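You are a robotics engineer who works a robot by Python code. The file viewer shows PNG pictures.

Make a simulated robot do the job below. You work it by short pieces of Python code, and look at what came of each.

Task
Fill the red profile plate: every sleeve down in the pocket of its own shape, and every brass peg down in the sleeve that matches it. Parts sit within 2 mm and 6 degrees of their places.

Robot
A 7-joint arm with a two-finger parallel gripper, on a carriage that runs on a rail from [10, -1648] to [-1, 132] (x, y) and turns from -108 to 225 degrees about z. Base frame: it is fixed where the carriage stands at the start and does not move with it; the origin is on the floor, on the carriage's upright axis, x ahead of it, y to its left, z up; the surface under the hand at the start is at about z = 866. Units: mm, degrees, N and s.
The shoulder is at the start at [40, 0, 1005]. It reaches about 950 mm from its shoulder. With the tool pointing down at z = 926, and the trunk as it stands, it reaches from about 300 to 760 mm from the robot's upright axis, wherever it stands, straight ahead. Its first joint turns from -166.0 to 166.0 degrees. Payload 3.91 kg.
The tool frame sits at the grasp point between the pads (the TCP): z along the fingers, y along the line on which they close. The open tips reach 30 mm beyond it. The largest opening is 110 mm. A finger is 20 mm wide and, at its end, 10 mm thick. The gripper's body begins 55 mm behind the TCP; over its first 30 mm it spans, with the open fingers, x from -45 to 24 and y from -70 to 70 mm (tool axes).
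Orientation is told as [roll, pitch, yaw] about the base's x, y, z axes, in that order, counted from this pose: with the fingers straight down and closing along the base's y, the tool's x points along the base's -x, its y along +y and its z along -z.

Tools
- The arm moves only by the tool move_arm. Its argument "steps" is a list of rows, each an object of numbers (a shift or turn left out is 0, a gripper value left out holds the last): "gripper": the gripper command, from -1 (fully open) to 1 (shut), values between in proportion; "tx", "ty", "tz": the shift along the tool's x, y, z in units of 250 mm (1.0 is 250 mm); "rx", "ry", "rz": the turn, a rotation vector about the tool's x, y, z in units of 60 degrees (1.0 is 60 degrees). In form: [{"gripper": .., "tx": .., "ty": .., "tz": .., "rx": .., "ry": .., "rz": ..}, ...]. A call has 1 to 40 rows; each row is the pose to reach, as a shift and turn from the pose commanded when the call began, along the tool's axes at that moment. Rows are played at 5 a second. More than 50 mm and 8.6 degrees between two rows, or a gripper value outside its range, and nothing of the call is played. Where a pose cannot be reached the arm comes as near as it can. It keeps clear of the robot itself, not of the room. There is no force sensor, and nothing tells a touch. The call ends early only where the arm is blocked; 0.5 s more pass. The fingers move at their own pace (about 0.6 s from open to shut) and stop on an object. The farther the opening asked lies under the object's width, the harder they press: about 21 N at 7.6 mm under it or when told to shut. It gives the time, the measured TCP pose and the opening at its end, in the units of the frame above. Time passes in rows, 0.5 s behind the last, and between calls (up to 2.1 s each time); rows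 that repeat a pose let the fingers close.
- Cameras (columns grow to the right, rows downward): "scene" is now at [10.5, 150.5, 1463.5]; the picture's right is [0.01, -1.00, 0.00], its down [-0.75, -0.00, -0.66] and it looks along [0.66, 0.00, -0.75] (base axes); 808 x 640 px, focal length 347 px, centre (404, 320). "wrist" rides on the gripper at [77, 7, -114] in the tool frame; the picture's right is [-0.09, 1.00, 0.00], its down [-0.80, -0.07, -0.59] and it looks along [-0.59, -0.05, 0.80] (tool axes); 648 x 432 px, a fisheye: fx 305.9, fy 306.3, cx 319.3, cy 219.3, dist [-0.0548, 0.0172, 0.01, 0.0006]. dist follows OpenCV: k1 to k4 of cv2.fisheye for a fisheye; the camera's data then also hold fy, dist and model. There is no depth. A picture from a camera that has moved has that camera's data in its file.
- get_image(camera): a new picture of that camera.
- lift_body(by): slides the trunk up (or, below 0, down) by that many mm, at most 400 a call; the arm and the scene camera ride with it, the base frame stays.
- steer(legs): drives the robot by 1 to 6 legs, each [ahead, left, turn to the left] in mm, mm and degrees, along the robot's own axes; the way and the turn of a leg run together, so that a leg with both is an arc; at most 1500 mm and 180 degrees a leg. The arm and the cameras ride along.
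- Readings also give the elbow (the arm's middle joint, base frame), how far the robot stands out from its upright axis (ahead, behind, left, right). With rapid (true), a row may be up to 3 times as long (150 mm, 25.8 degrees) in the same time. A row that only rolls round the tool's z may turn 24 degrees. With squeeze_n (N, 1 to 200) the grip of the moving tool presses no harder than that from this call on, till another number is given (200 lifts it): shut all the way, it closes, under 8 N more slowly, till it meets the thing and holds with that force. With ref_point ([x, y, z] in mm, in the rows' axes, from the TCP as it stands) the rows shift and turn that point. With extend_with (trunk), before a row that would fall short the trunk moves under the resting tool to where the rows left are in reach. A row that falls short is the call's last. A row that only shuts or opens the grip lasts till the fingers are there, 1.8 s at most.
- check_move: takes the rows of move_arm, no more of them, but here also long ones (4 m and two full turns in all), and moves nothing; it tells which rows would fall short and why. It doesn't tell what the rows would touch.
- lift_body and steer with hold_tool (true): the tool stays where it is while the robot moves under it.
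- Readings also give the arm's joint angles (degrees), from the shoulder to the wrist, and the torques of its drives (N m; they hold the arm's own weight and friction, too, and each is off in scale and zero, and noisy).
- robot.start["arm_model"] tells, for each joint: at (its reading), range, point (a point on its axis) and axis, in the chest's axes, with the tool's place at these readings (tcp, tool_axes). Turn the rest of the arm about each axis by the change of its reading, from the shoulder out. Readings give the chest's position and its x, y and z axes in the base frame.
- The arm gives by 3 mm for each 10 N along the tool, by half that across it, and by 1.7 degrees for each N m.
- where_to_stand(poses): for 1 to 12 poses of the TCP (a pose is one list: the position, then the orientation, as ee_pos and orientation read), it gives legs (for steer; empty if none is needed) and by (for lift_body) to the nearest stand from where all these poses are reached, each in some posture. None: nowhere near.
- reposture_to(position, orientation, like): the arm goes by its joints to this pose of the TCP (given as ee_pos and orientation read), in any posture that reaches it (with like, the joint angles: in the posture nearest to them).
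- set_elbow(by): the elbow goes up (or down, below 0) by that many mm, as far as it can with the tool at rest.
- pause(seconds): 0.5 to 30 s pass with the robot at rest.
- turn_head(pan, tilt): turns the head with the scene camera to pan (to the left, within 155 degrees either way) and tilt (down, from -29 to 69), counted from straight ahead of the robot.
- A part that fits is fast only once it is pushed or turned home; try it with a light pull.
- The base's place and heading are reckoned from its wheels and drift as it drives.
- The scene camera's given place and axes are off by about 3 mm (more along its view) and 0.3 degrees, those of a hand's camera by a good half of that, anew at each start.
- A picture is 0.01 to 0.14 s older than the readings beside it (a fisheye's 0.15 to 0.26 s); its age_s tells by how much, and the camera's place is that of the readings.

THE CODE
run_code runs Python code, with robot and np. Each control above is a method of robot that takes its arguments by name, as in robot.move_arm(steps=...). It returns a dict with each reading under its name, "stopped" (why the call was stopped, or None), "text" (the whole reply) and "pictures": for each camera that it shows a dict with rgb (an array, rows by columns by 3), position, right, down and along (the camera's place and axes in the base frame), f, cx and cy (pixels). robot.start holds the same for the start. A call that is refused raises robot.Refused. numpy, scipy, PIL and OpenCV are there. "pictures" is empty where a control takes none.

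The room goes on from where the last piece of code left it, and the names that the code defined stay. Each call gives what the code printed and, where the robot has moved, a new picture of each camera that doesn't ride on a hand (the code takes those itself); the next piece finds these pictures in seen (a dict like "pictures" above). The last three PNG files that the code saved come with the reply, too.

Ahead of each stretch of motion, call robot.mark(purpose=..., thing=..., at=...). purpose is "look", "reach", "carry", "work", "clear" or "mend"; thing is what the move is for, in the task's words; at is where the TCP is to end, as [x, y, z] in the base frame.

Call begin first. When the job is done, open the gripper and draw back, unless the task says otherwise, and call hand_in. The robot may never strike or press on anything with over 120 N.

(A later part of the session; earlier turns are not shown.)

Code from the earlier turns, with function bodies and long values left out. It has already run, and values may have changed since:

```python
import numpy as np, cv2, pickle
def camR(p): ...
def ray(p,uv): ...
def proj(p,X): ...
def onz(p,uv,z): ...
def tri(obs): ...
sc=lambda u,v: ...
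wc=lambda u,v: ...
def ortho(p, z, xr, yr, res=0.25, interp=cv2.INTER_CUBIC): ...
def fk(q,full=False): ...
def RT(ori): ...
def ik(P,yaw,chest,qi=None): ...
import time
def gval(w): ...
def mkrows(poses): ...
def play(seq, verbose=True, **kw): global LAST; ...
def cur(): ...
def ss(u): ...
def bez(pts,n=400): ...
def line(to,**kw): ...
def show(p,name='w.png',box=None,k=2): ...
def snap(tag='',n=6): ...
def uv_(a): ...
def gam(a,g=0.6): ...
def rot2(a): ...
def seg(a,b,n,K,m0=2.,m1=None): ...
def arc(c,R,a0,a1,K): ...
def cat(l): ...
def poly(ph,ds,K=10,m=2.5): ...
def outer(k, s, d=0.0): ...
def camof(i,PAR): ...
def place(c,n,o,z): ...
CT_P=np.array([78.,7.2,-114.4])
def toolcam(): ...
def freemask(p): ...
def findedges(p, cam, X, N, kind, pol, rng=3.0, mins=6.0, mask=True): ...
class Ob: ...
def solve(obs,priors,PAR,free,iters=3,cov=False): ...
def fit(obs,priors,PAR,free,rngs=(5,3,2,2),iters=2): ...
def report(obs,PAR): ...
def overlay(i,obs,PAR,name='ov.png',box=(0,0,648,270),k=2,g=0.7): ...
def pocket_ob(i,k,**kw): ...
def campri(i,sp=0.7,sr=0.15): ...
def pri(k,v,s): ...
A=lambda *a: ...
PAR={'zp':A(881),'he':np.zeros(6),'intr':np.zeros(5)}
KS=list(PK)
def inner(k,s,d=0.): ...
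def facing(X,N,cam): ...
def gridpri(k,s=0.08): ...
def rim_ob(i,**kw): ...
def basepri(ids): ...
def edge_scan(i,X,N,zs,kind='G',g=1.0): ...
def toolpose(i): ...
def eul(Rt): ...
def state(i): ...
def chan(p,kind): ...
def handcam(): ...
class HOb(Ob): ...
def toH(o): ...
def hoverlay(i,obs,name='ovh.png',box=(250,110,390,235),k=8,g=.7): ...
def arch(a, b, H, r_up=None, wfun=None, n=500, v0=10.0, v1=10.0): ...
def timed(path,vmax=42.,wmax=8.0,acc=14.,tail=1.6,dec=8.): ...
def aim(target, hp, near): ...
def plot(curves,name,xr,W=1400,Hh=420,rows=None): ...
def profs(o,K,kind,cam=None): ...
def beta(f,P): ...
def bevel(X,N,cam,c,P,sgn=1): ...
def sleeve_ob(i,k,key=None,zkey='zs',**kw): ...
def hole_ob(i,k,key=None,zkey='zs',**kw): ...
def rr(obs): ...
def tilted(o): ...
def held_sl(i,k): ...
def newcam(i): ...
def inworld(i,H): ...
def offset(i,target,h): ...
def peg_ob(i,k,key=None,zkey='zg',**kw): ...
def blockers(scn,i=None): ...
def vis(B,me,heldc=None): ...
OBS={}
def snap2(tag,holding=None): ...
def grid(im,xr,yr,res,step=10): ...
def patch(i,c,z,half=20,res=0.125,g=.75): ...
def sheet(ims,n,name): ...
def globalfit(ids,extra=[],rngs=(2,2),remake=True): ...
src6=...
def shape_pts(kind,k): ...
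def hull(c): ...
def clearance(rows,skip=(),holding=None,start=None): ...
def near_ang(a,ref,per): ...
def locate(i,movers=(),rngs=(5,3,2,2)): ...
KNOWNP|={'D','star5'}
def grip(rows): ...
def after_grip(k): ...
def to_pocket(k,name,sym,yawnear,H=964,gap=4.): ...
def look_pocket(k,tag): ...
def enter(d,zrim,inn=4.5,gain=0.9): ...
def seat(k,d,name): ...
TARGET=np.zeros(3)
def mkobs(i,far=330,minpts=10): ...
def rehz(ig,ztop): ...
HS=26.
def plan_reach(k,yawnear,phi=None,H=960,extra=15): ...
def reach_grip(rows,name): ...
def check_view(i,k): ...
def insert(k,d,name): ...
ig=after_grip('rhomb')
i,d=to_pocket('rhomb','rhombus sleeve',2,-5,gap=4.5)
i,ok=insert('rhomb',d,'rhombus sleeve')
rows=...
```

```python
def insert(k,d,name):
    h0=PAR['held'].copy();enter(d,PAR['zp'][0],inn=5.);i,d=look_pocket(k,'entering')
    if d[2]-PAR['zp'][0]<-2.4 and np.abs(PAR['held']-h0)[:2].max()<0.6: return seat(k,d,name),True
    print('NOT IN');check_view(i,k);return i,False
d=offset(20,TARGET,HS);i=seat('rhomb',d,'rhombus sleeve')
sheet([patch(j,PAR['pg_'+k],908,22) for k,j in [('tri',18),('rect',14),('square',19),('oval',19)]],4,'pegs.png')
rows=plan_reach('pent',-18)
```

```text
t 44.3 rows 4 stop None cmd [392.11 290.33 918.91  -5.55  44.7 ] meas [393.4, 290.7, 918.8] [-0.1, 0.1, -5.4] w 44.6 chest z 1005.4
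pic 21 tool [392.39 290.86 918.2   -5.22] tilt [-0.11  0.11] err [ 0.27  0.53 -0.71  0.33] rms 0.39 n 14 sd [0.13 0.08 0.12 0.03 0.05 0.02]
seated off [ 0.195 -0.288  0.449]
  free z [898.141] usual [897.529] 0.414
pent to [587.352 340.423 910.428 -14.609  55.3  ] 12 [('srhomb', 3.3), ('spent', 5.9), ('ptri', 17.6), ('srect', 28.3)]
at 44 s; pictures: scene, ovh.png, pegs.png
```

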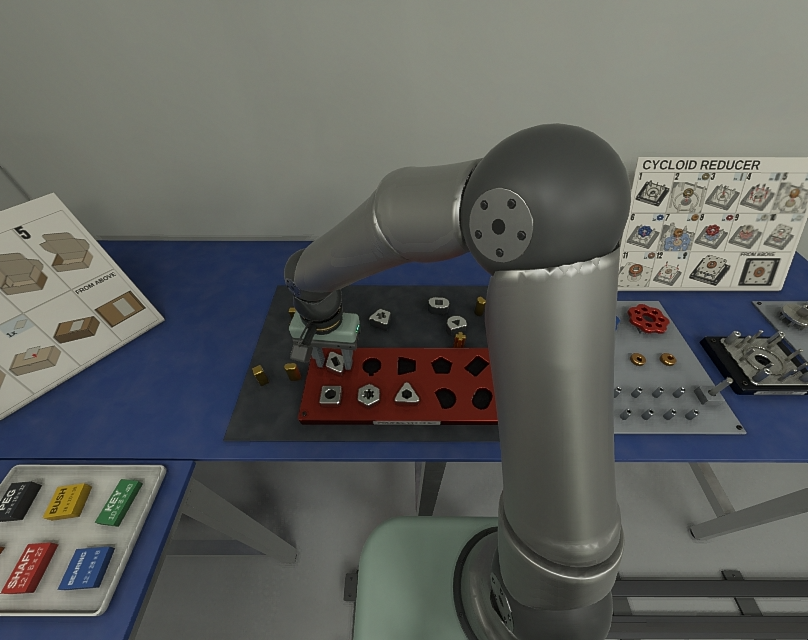

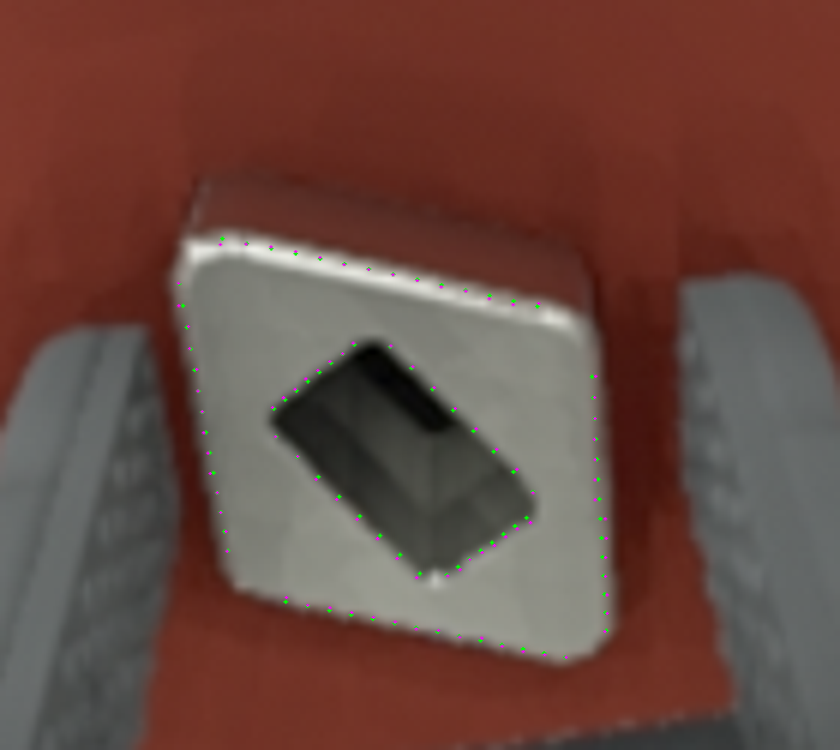

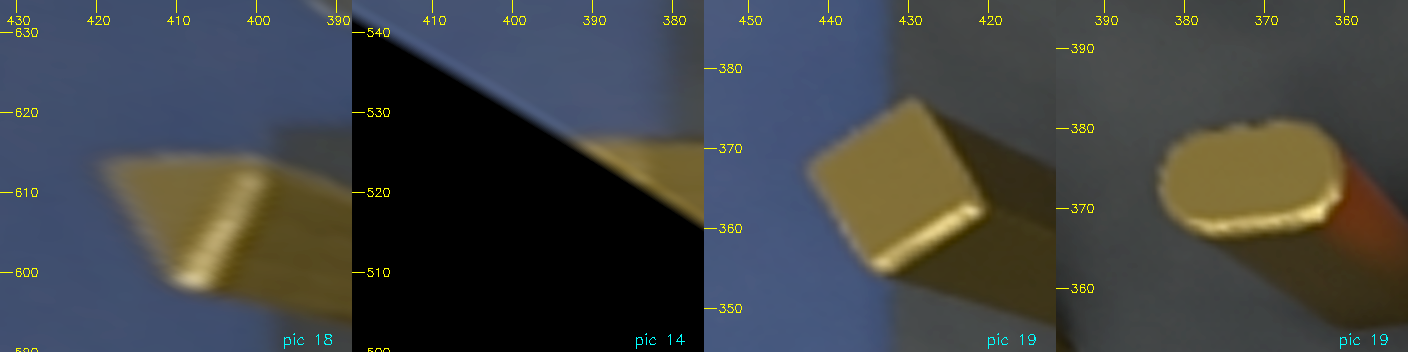

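```python
PAR.update(pg_tri=A(608.8,409,62),pg_square=A(365.4,431.8,30),pg_oval=A(373.8,371.8,96));KNOWNP|={'tri','square','oval'}
reach_grip(rows,'pentagon sleeve');ig=after_grip('pent')
overlay(ig,OBS[ig],PAR,box=(0,0,648,280),k=2)
sheet([patch(ig,PAR['pg_'+k],908,22) for k in ('tri','rect','star6')],3,'pegs.png')
```

```text
t 48.0 rows 13 stop None cmd [587.35 340.42 910.43 -14.61   0.  ] meas [587.1, 338.0, 908.8] [0.3, 0.1, -14.5] w 40.1 chest z 1005.0
pic 22 tool [585.93 338.9  909.79 -14.38] tilt [0.17 0.01] err [-1.42 -1.52 -0.64  0.23] rms 0.392 n 7 sd [0.24 0.1  0.15 0.03 0.1  0.02]
held [ 0.86   1.899 53.907] before closing [ 1.006  3.823 53.768] hz [-19.663] rms 0.416
  free fit [ 1.56   1.859 54.285] [-20.913] [ 1.127 -0.315] 0.378
at 48 s; pictures: scene, ovh.png, ov.png, pegs.png
```

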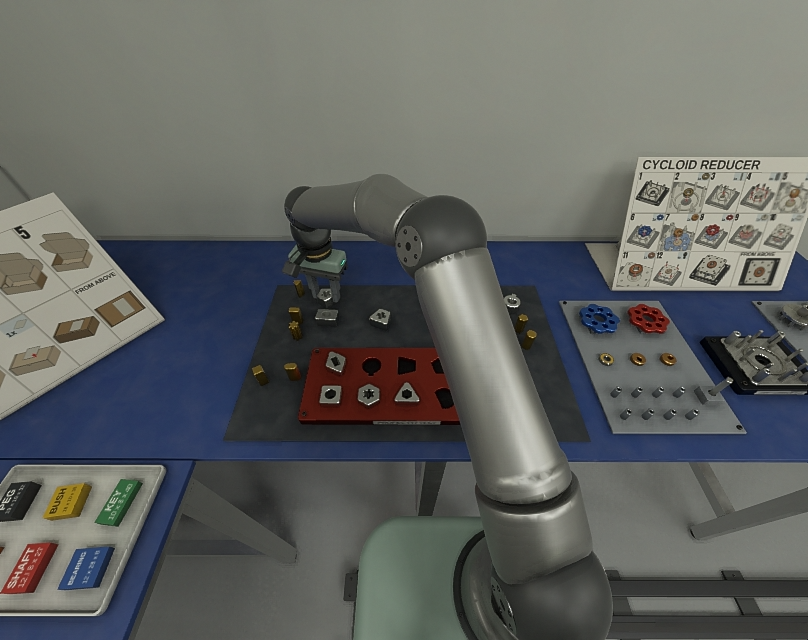

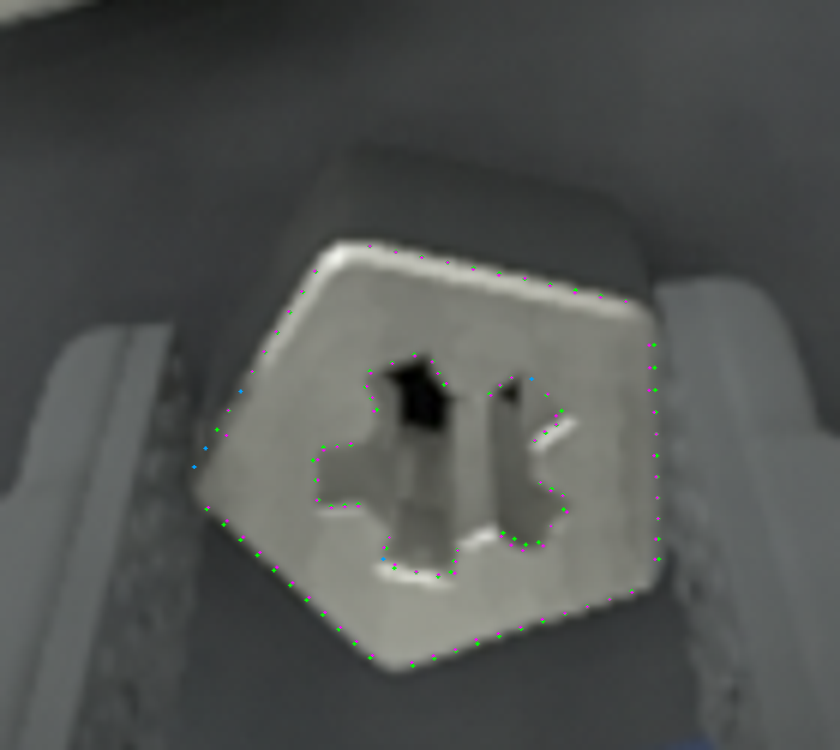

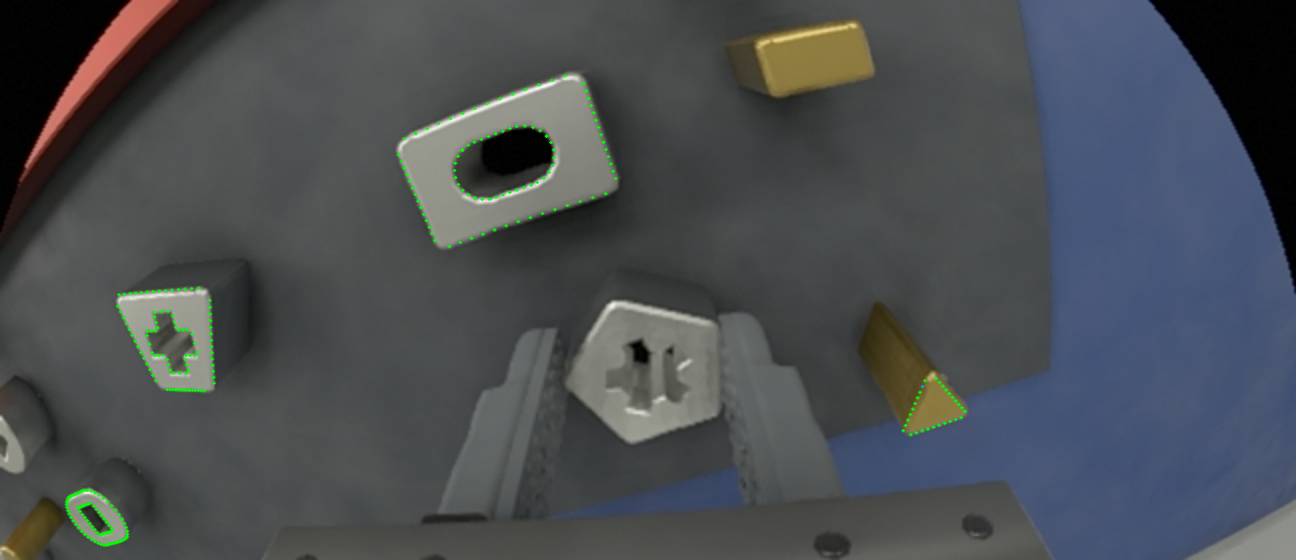

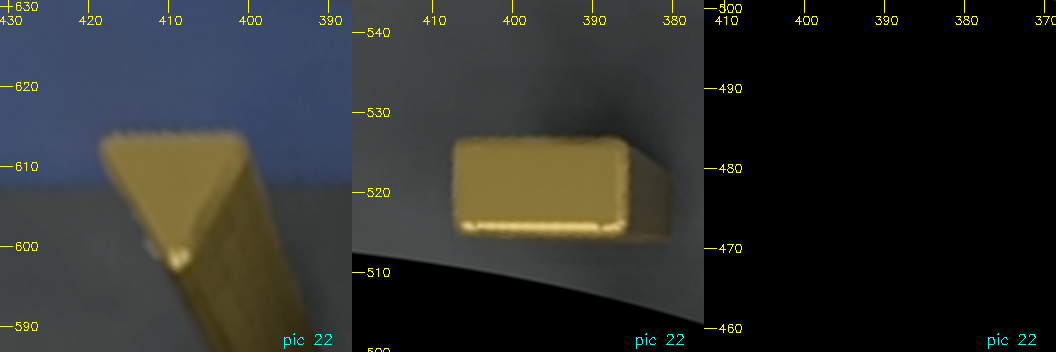

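```python
PAR['pg_rect']=A(520.8,396.4,90);KNOWNP|={'rect'}
i,d=to_pocket('pent','pentagon sleeve',5,10,gap=4.5);check_view(i,'pent')
overlay(i,OBS[i],PAR,box=(0,0,648,280),k=2)
```

```text
to [394.199  77.933 933.759  18.599   0.   ] 15 [('srect', 21.8), ('ptri', 23.7), ('pcross', 27.2), ('strap', 29.2)]
t 51.3 rows 15 stop None cmd [394.2   77.93 933.76  18.6    0.  ] meas [393.3, 76.8, 931.1] [0.1, 0.1, 18.2] w 40.1 chest z 1005.0
pic 23 tool [393.55  78.44 933.4   18.4 ] tilt [0.06 0.16] err [-0.65  0.5  -0.36 -0.2 ] rms 0.353 n 16 sd [0.14 0.08 0.07 0.02 0.05 0.02]
held [ 0.922  1.797 53.954] 0.418 to go [  0.596  -0.43  887.733   0.149] gap 4.14
at 51 s; pictures: scene, ovh.png, ov.png
```

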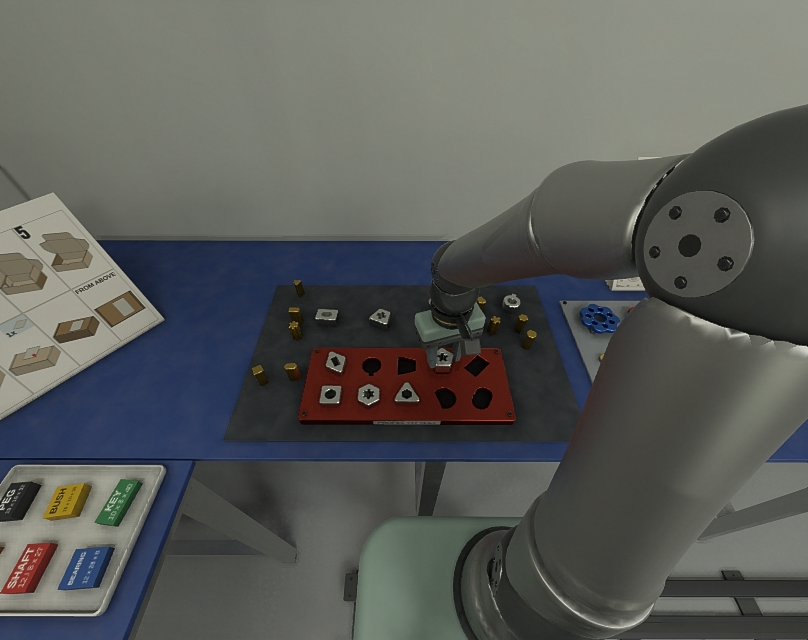

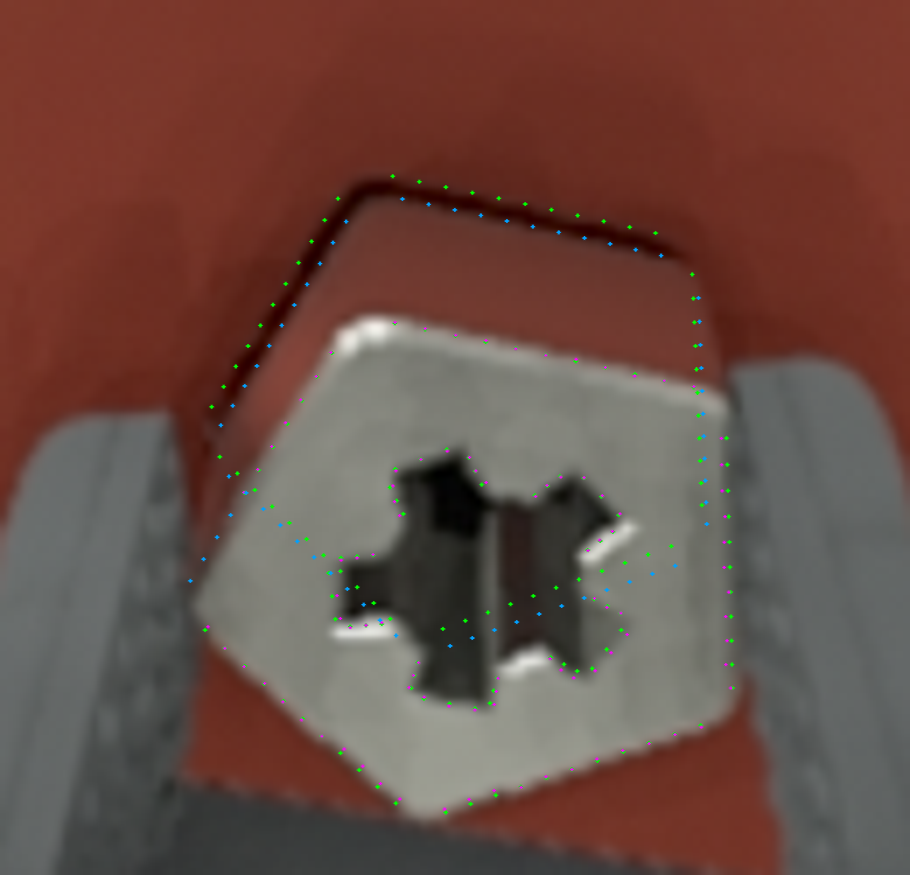

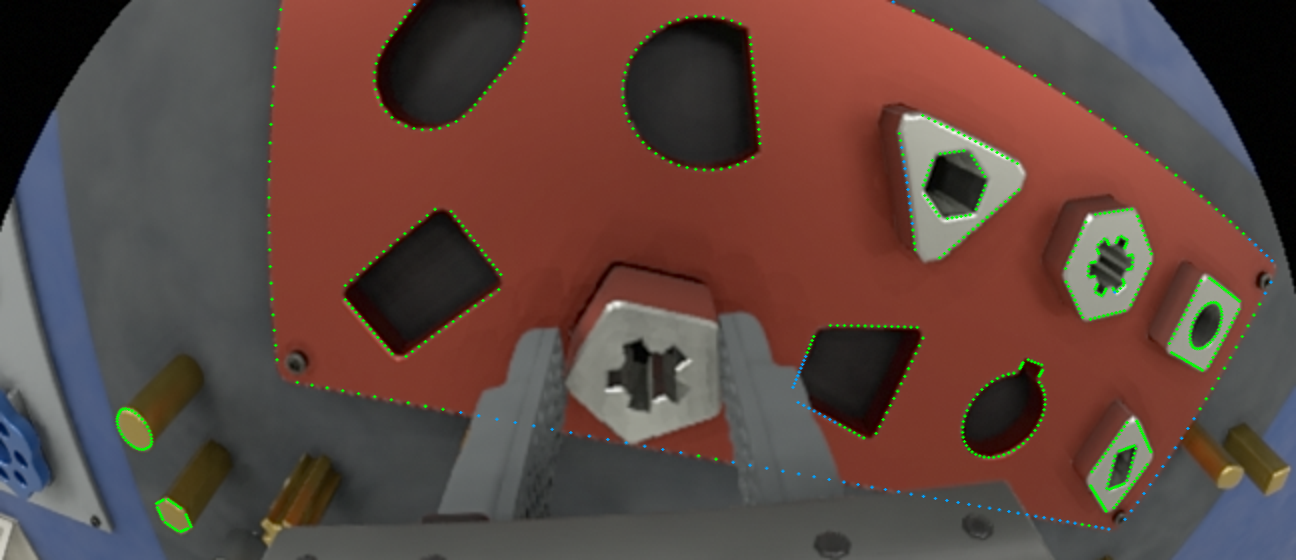

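```python
i,ok=insert('pent',d,'pentagon sleeve')
if ok:
    t0=time.time();sd=globalfit([0,1,2,3,4,5,8,9,10,11,13,14,15,17,18,19,21,22,23,i],rngs=(2,2));print(time.time()-t0)
    for k in ('zp','zs','zi','zg','clr','pclr','pitch','he'):print(k,PAR[k])
    for k in KS:
        if 'in_'+k in PAR: print(k,PAR['in_'+k]-PAR['pk_'+k])
    print({k:PAR['pk_'+k][2].round(2) for k in KS})
    rows=plan_reach('trap',60)
```

```text
t 52.9 rows 7 stop None cmd [394.73  77.55 924.62  18.75   0.  ] meas [394.3, 76.5, 924.1] [0.0, 0.4, 18.8] w 40.1 chest z 1005.0
pic 24 tool [394.82  77.63 925.12  18.89] tilt [0.09 0.19] err [0.09 0.08 0.5  0.14] rms 0.355 n 17 sd [0.12 0.07 0.07 0.02 0.04 0.01]
held [ 0.916  1.808 53.926] 0.418 to go [ -0.639   0.366 879.456  -0.311] gap -4.14
t 54.4 rows 4 stop None cmd [394.42  77.73 917.46  18.75  51.1 ] meas [395.3, 78.8, 915.3] [-0.1, -0.1, 18.8] w 51.0 chest z 1005.0
pic 25 tool [396.11  78.69 917.37  18.82] tilt [-0.15 -0.11] err [ 1.7   0.96 -0.1   0.07] rms 0.355 n 20 sd [0.1  0.07 0.07 0.02 0.03 0.01]
seated off [0.575 0.027 0.213]
  free z [897.569] usual [897.529] 0.36
rms 0.295 268
50.858818769454956
zp [883.761]
zs [890.287]
zi [898.015]
zg [908.109]
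clr [0.529]
pclr [0.44]
pitch [35.927 69.912]
he [ 0.208 -0.61  -0.405 -0.171 -0.041  0.016]
rhomb [-0.186 -0.313  0.357]
pent [ 0.373  0.11  72.227]
square [-0.188 -0.109 89.722]
hex [ 0.345  0.044 -0.145]
tri [ 0.374  0.252 -0.311]
{'rhomb': np.float64(30.13), 'key': np.float64(180.36), 'trap': np.float64(90.25), 'pent': np.float64(0.39), 'rect': np.float64(-44.61), 'square': np.float64(0.36), 'hex': np.float64(0.4), 'tri': np.float64(0.52), 'D': np.float64(110.32), 'oval': np.float64(-29.79)}
trap to [521.97  206.545 910.587  66.036  50.5  ] 13 [('spent', 3.8), ('strap', 6.2), ('pcross', 22.0), ('stri', 39.2)]
at 54 s; pictures: scene, ovh.png
```

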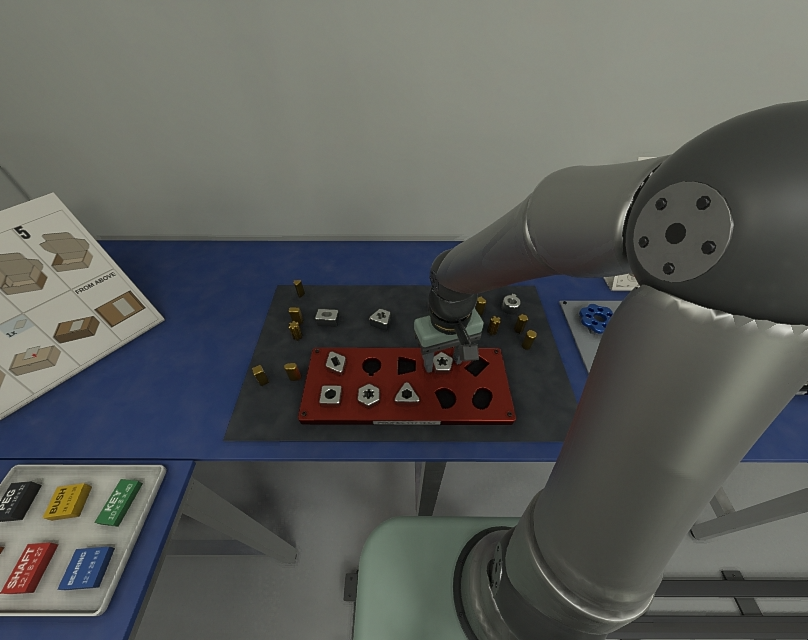

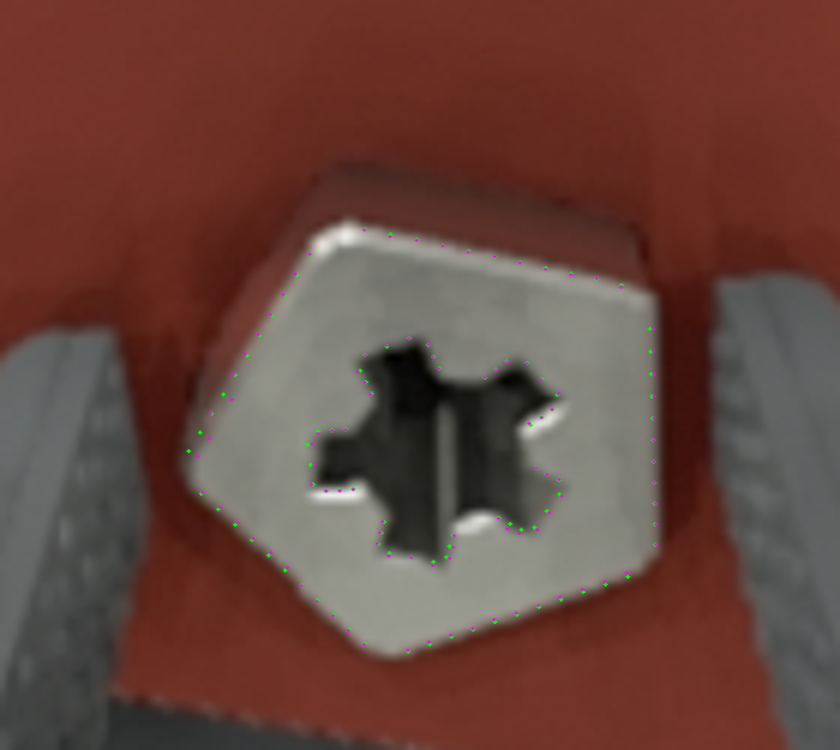

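```python
def fetch(k,rows,name,sym,yawnear,wexp):
    r=reach_grip(rows,name);ig=after_grip(k)
    assert abs(r['gripper_width']-wexp)<1.6 and -22.5<PAR['hz'][0]<-16.5,'grip differs'
    i,d=to_pocket(k,name,sym,yawnear,gap=4.5);check_view(i,k);overlay(i,OBS[i],PAR,box=(0,0,648,280),k=2);return i,d
i,d=fetch('trap',rows,'trapezoid sleeve',1,0,35.5)
```

```text
t 57.7 rows 14 stop None cmd [521.97 206.54 910.59  66.04   0.  ] meas [522.0, 204.6, 909.9] [0.1, 0.1, 65.8] w 35.1 chest z 1005.1
pic 26 tool [522.62 206.96 910.81  65.84] tilt [-0.15 -0.06] err [ 0.65  0.41  0.22 -0.19] rms 0.415 n 11 sd [0.17 0.14 0.06 0.05 0.06 0.02]
held [-0.645  0.052 90.19 ] before closing [-0.643  0.425 90.193] hz [-20.519] rms 0.401
  free fit [-1.289  0.058 90.371] [-19.344] [0.864 1.127] 0.367
to [395.163 149.927 934.781   0.065   0.   ] 15 [('spent', 19.6), ('stri', 23.5), ('shex', 48.6), ('srect', 70.8)]
t 61.0 rows 15 stop None cmd [395.16 149.93 934.78   0.06   0.  ] meas [396.5, 149.5, 934.5] [0.1, 0.1, 0.2] w 35.1 chest z 1005.1
pic 27 tool [395.91 149.55 935.63   0.26] tilt [ 0.17 -0.07] err [ 0.75 -0.37  0.85  0.19] rms 0.321 n 17 sd [0.13 0.08 0.05 0.02 0.04 0.01]
held [-0.473  0.22  89.646] 0.395 to go [ -0.943   0.158 889.109   0.354] gap 5.35
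at 61 s; pictures: scene, ovh.png, ov.png
```

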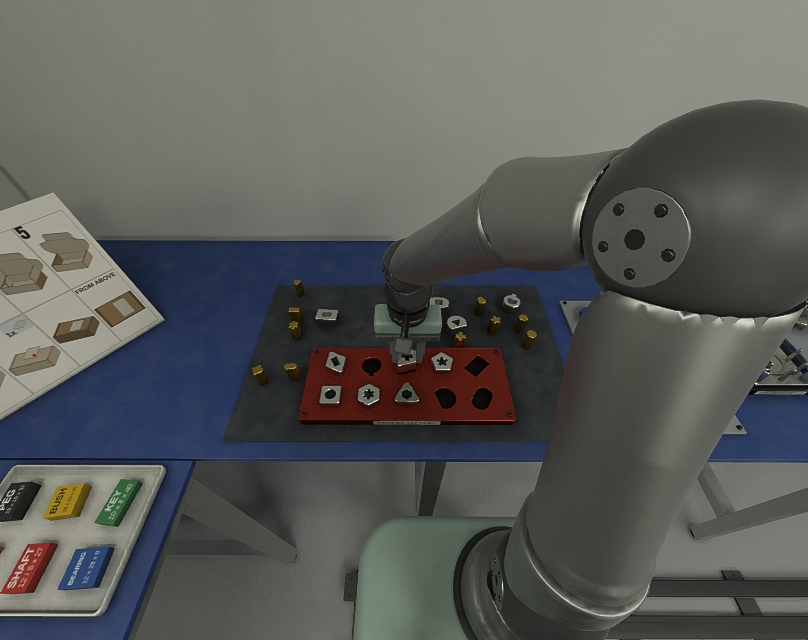

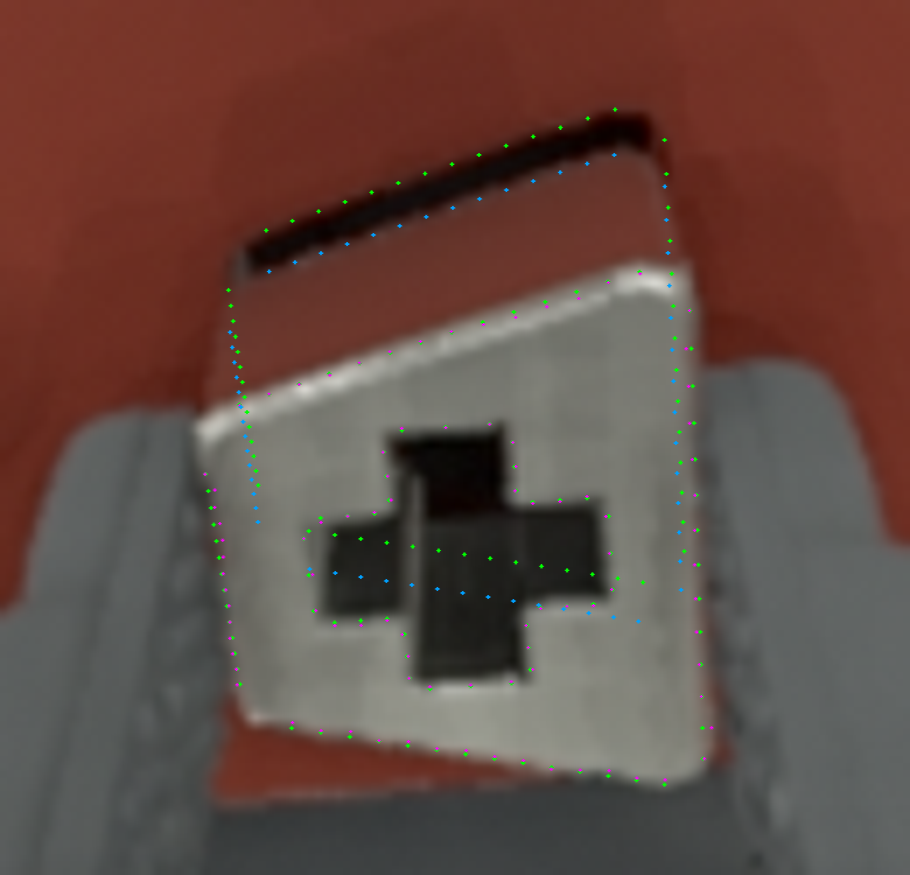

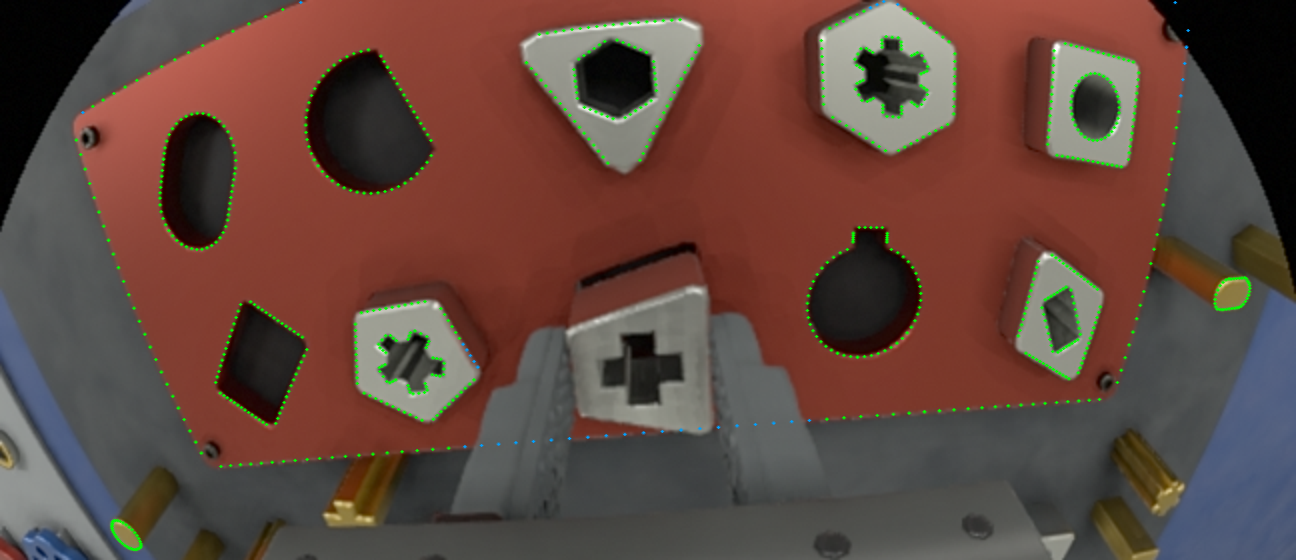

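```python
d[3]=0.0
i,ok=insert('trap',d,'trapezoid sleeve')
if ok:
    rows=plan_reach('rect',0)
    sheet([patch(j,PAR['pg_star6'],908,22) for j in (27,26,1)],3,'pegs.png')
```

```text
t 62.7 rows 7 stop None cmd [394.31 150.07 924.43   0.06   0.  ] meas [395.9, 150.2, 923.6] [0.1, 0.1, 0.2] w 35.1 chest z 1005.1
pic 28 tool [395.25 149.99 925.54   0.25] tilt [ 0.15 -0.15] err [ 0.93 -0.08  1.1   0.19] rms 0.332 n 17 sd [0.11 0.07 0.05 0.02 0.04 0.01]
held [-0.474  0.209 89.537] 0.401 to go [ -0.298  -0.262 879.016   0.465] gap -4.75
t 63.8 rows 4 stop None cmd [394.16 149.94 917.88   0.06  46.1 ] meas [393.4, 148.6, 918.0] [0.1, 0.1, 0.2] w 46.2 chest z 1005.1
pic 29 tool [394.83 149.72 918.36   0.25] tilt [ 0.14 -0.1 ] err [ 0.67 -0.22  0.48  0.18] rms 0.345 n 19 sd [0.1  0.07 0.04 0.02 0.04 0.01]
seated off [-0.147 -0.022 -0.654]
  free z [896.786] usual [898.015] 0.32
rect to [524.751 328.982 910.587  -3.378  59.7  ] 13 [('strap', 3.8), ('srect', 6.0), ('prect', 7.0), ('spent', 12.9)]
at 64 s; pictures: scene, ovh.png, pegs.png
```

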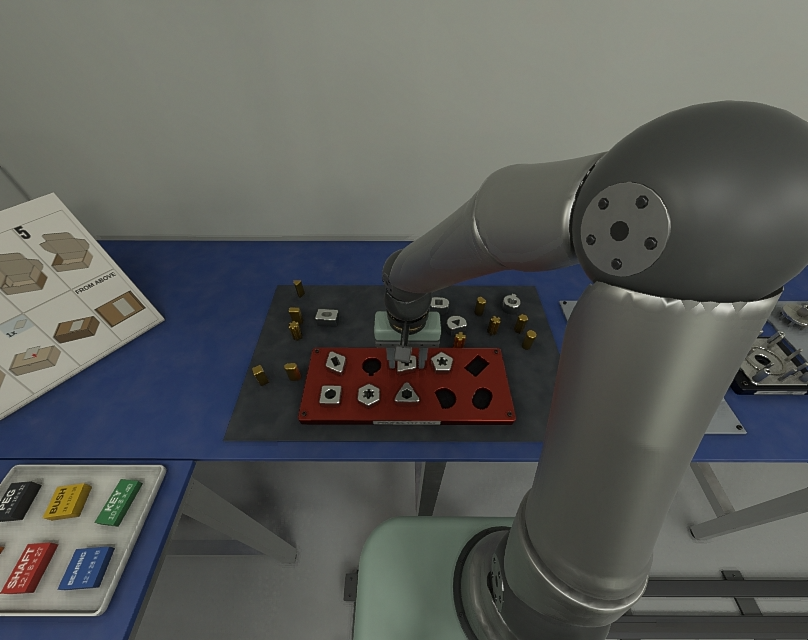

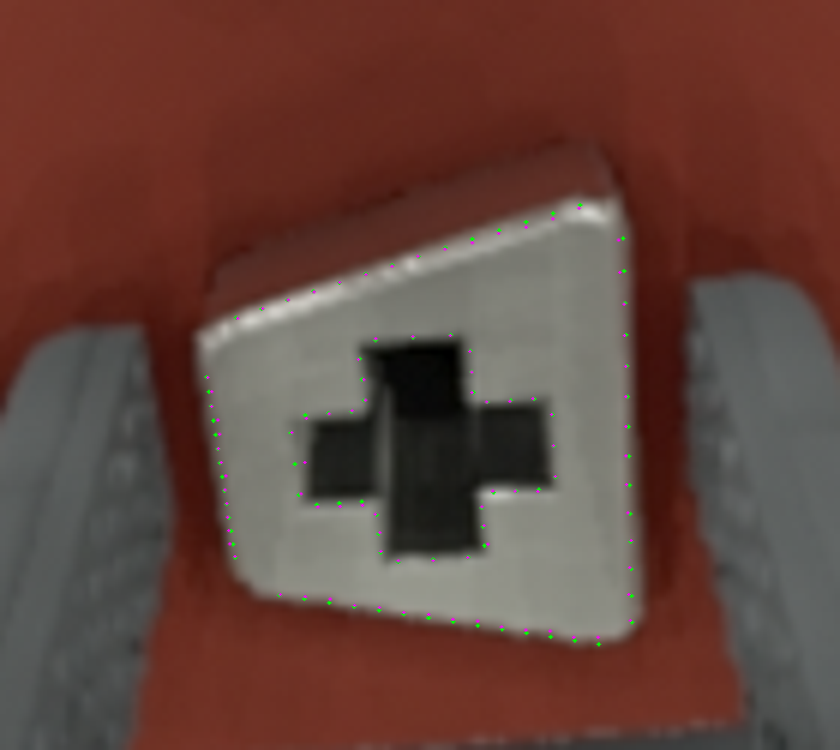

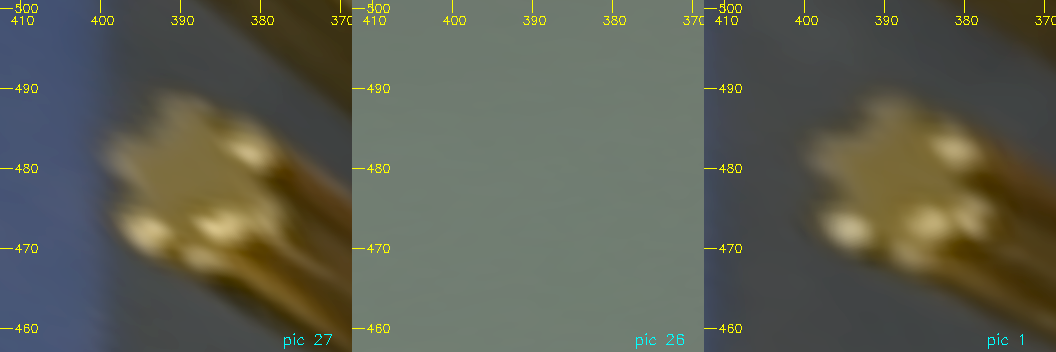

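```python
tc=toolcam()
for n,uv in [('tip outer',(792/2,322/2)),('step inner',(806/2,362/2)),('step outer',(830/2,366/2)),('upper outer',(886/2,486/2)),('L step outer',(452/2,393/2)),('L upper',(403/2,514/2))]:
    d_=ray(tc,uv)[0];X=CT_P+d_*(10-CT_P[0])/d_[0];print(n,X,abs(X[1])-29)
rows=plan_reach('rect',0,extra=13)
```

```text
tip outer [10.    40.173 23.264] 11.173451987082935
step inner [10.    38.871  2.603] 9.870910604024992
step outer [10.   43.96  0.26] 14.960399760352274
upper outer [ 10.     43.554 -40.6  ] 14.553868120002434
L step outer [ 10.    -42.206   1.251] 13.20558193152565
L upper [ 10.    -41.534 -39.425] 12.53350881029008
rect to [524.751 328.982 910.587  -3.378  57.7  ] 13 [('strap', 3.8), ('srect', 5.0), ('prect', 8.0), ('spent', 12.9)]
at 64 s; pictures: none, as the robot has not moved
```

```python
src6=src6.replace("((0,-30),(10,-30),(10,-15),(10,-5),(18,-4),(18,10))","((0,-30),(10,-30),(10,-15),(10,-4),(14.5,-3),(14.5,10))").replace("(25 if holding[0]=='sleeve' else 40)","(26 if holding[0]=='sleeve' else 44)");exec(src6)
rows=plan_reach('rect',0,extra=14)
i,d=fetch('rect',rows,'rectangle sleeve',2,45,44.7)
sheet([patch(j,PAR['pg_star6'],908,22) for j in (30,)],1,'pegs.png')
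```

```text
rect to [524.751 328.982 910.587  -3.378  58.7  ] 13 [('strap', 3.8), ('srect', 5.5), ('prect', 11.0), ('spent', 12.9)]
t 67.4 rows 14 stop None cmd [524.75 328.98 910.59  -3.38   0.  ] meas [525.2, 330.3, 910.3] [0.1, 0.0, -3.6] w 45.3 chest z 1005.3
pic 30 tool [525.   329.98 910.22  -3.41] tilt [0. 0.] err [ 0.25  1.   -0.37 -0.03] rms 0.308 n 4 sd [0.32 0.28 0.14 0.06 0.1  0.04]
held [-0.888  0.224 90.011] before closing [-0.193 -1.014 90.031] hz [-19.934] rms 0.46
  free fit [-1.061  0.233 90.187] [-19.579] [0.533 1.199] 0.433
to [395.971  10.702 934.195  45.38    0.   ] 16 [('pcross', 10.1), ('prect', 17.6), ('spent', 19.6), ('strap', 20.7)]
t 70.9 rows 16 stop None cmd [395.97  10.7  934.2   45.38   0.  ] meas [397.5, 10.5, 931.9] [-0.2, 0.1, 45.0] w 45.3 chest z 1005.6
pic 31 tool [397.1   11.9  934.1   45.09] tilt [-0.26  0.1 ] err [ 1.13  1.2  -0.1  -0.29] rms 0.303 n 12 sd [0.17 0.11 0.13 0.04 0.05 0.02]
held [-0.911  0.228 89.923] 0.341 to go [ -1.138  -1.118 888.163   0.377] gap 4.40
at 71 s; pictures: scene, ovh.png, ov.png, pegs.png
```

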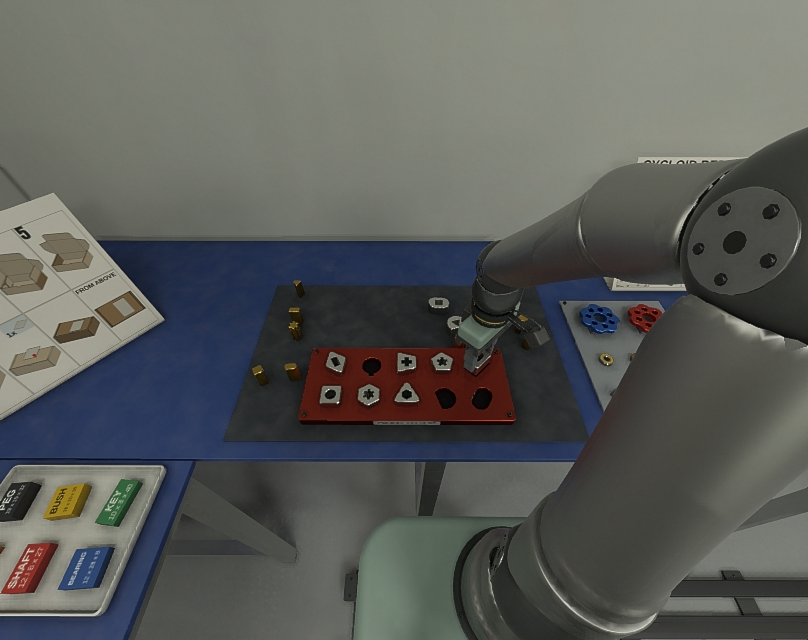

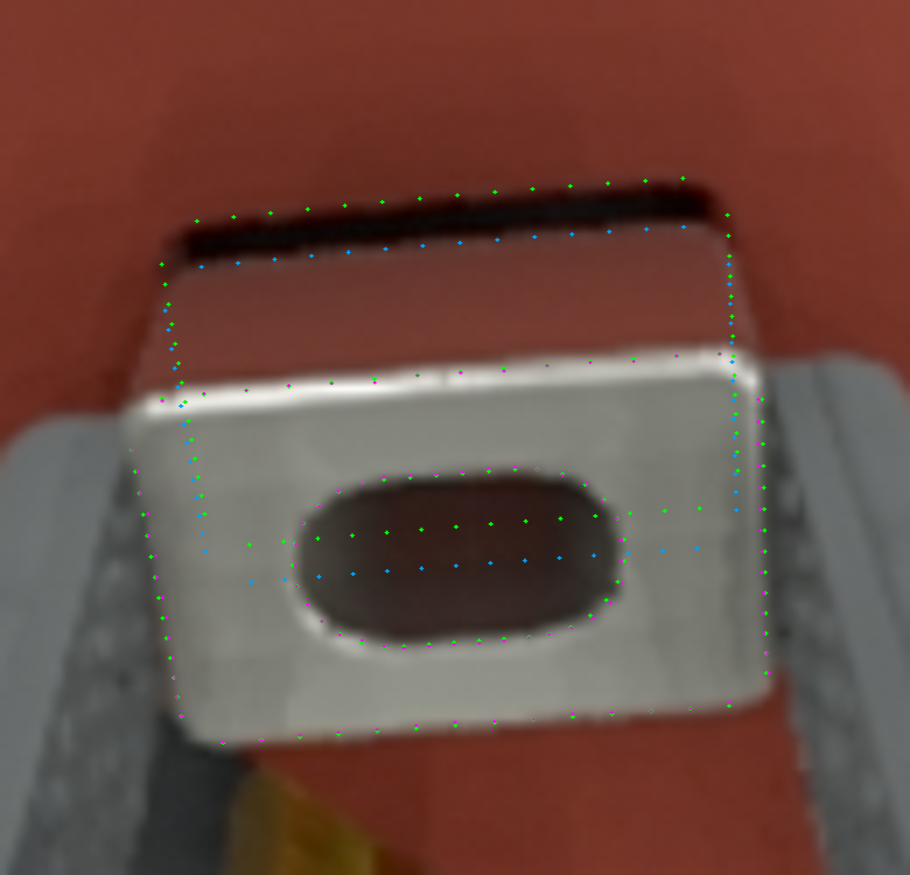

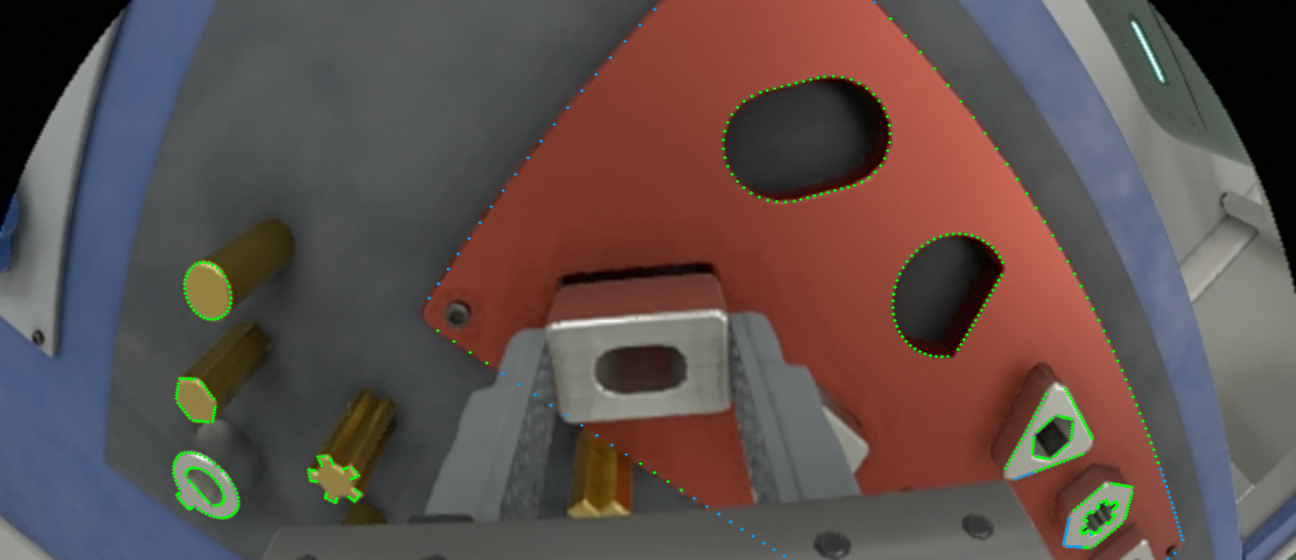

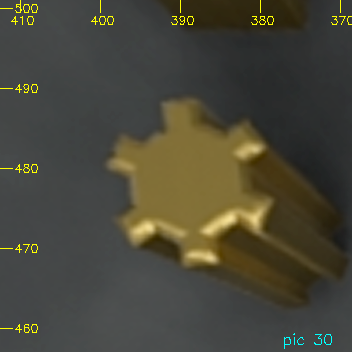

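```python
PAR['pg_star6']=A(478.4,388.6,7);KNOWNP|={'star6'}
i,ok=insert('rect',d,'rectangle sleeve')
if ok:
    rows=plan_reach('D',109,extra=14)
```

```text
t 72.6 rows 7 stop None cmd [394.95   9.7  924.79  45.76   0.  ] meas [395.5, 8.2, 928.9] [0.2, 0.0, 45.6] w 45.3 chest z 1005.8
pic 32 tool [394.97  11.31 929.19  45.62] tilt [0.25 0.04] err [ 0.02  1.62  4.4  -0.14] rms 0.29 n 12 sd [0.17 0.11 0.13 0.04 0.05 0.02]
held [-0.84   0.206 89.656] 0.337 to go [  1.013  -0.671 883.256   0.118] gap -0.50
NOT IN
at 73 s; pictures: scene, ovh.png
```

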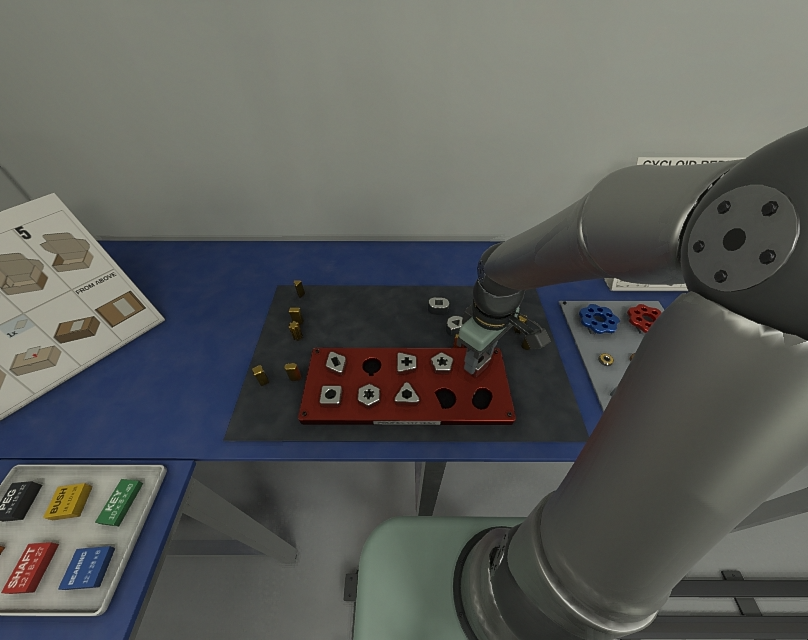

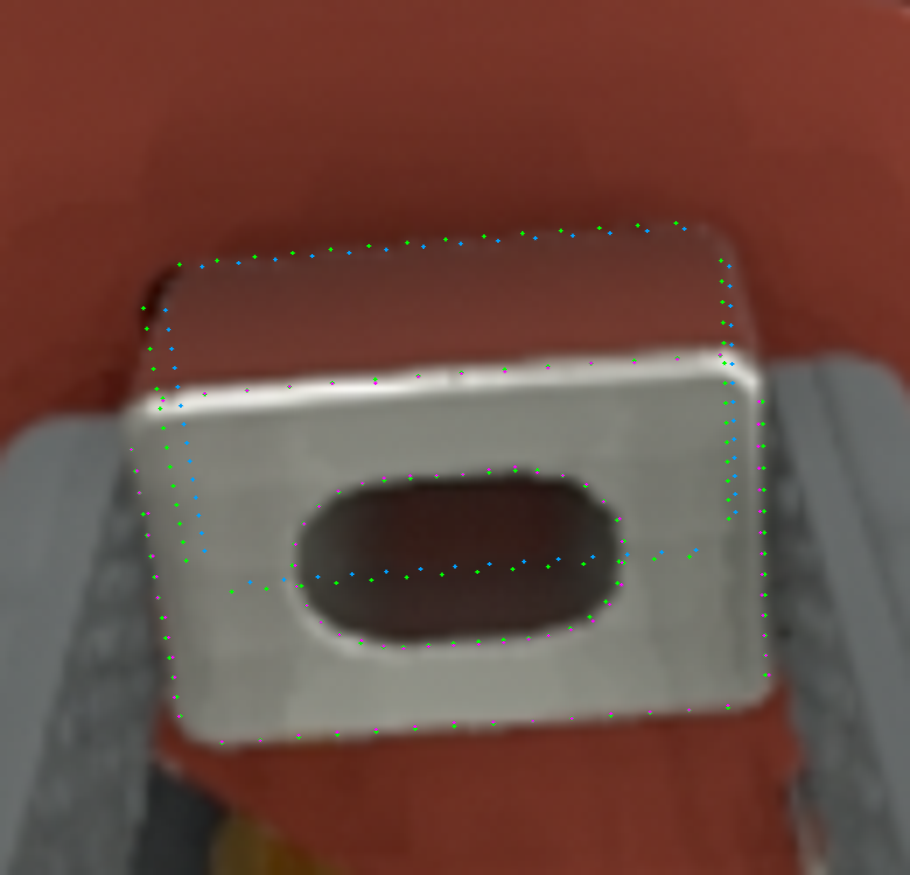

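```python
def slide_in(d,name,over=1.15):
    c=cur();robot.mark(purpose='mend',thing=name,at=[float(c[0]+d[0]),float(c[1]+d[1]),float(c[2])])
    rows=[c+A(d[0]*u,d[1]*u,z,d[3]*min(u,1),0) for u,z in((0.15,2.2),(0.5,3.2),(0.85,3.2),(over,2.8),(over,1.6),(1.05,0.3),(1,-0.3))]
    return play(rows)
d=offset(32,TARGET,HS);d[3]=0;slide_in(d,'rectangle sleeve')
i,d=look_pocket('rect','entering');check_view(i,'rect')
```

```text
t 74.1 rows 7 stop None cmd [395.96   9.02 924.49  45.76   0.  ] meas [395.8, 10.1, 924.4] [0.0, 0.1, 45.5] w 45.3 chest z 1005.6
pic 33 tool [396.79  10.72 926.32  45.54] tilt [-0.02 -0.  ] err [ 0.83  1.7   1.83 -0.22] rms 0.299 n 11 sd [0.17 0.1  0.13 0.04 0.05 0.02]
held [-0.841  0.222 89.664] 0.36 to go [ -0.86   -0.049 880.386   0.186] gap -3.38
at 74 s; pictures: scene, ovh.png
```

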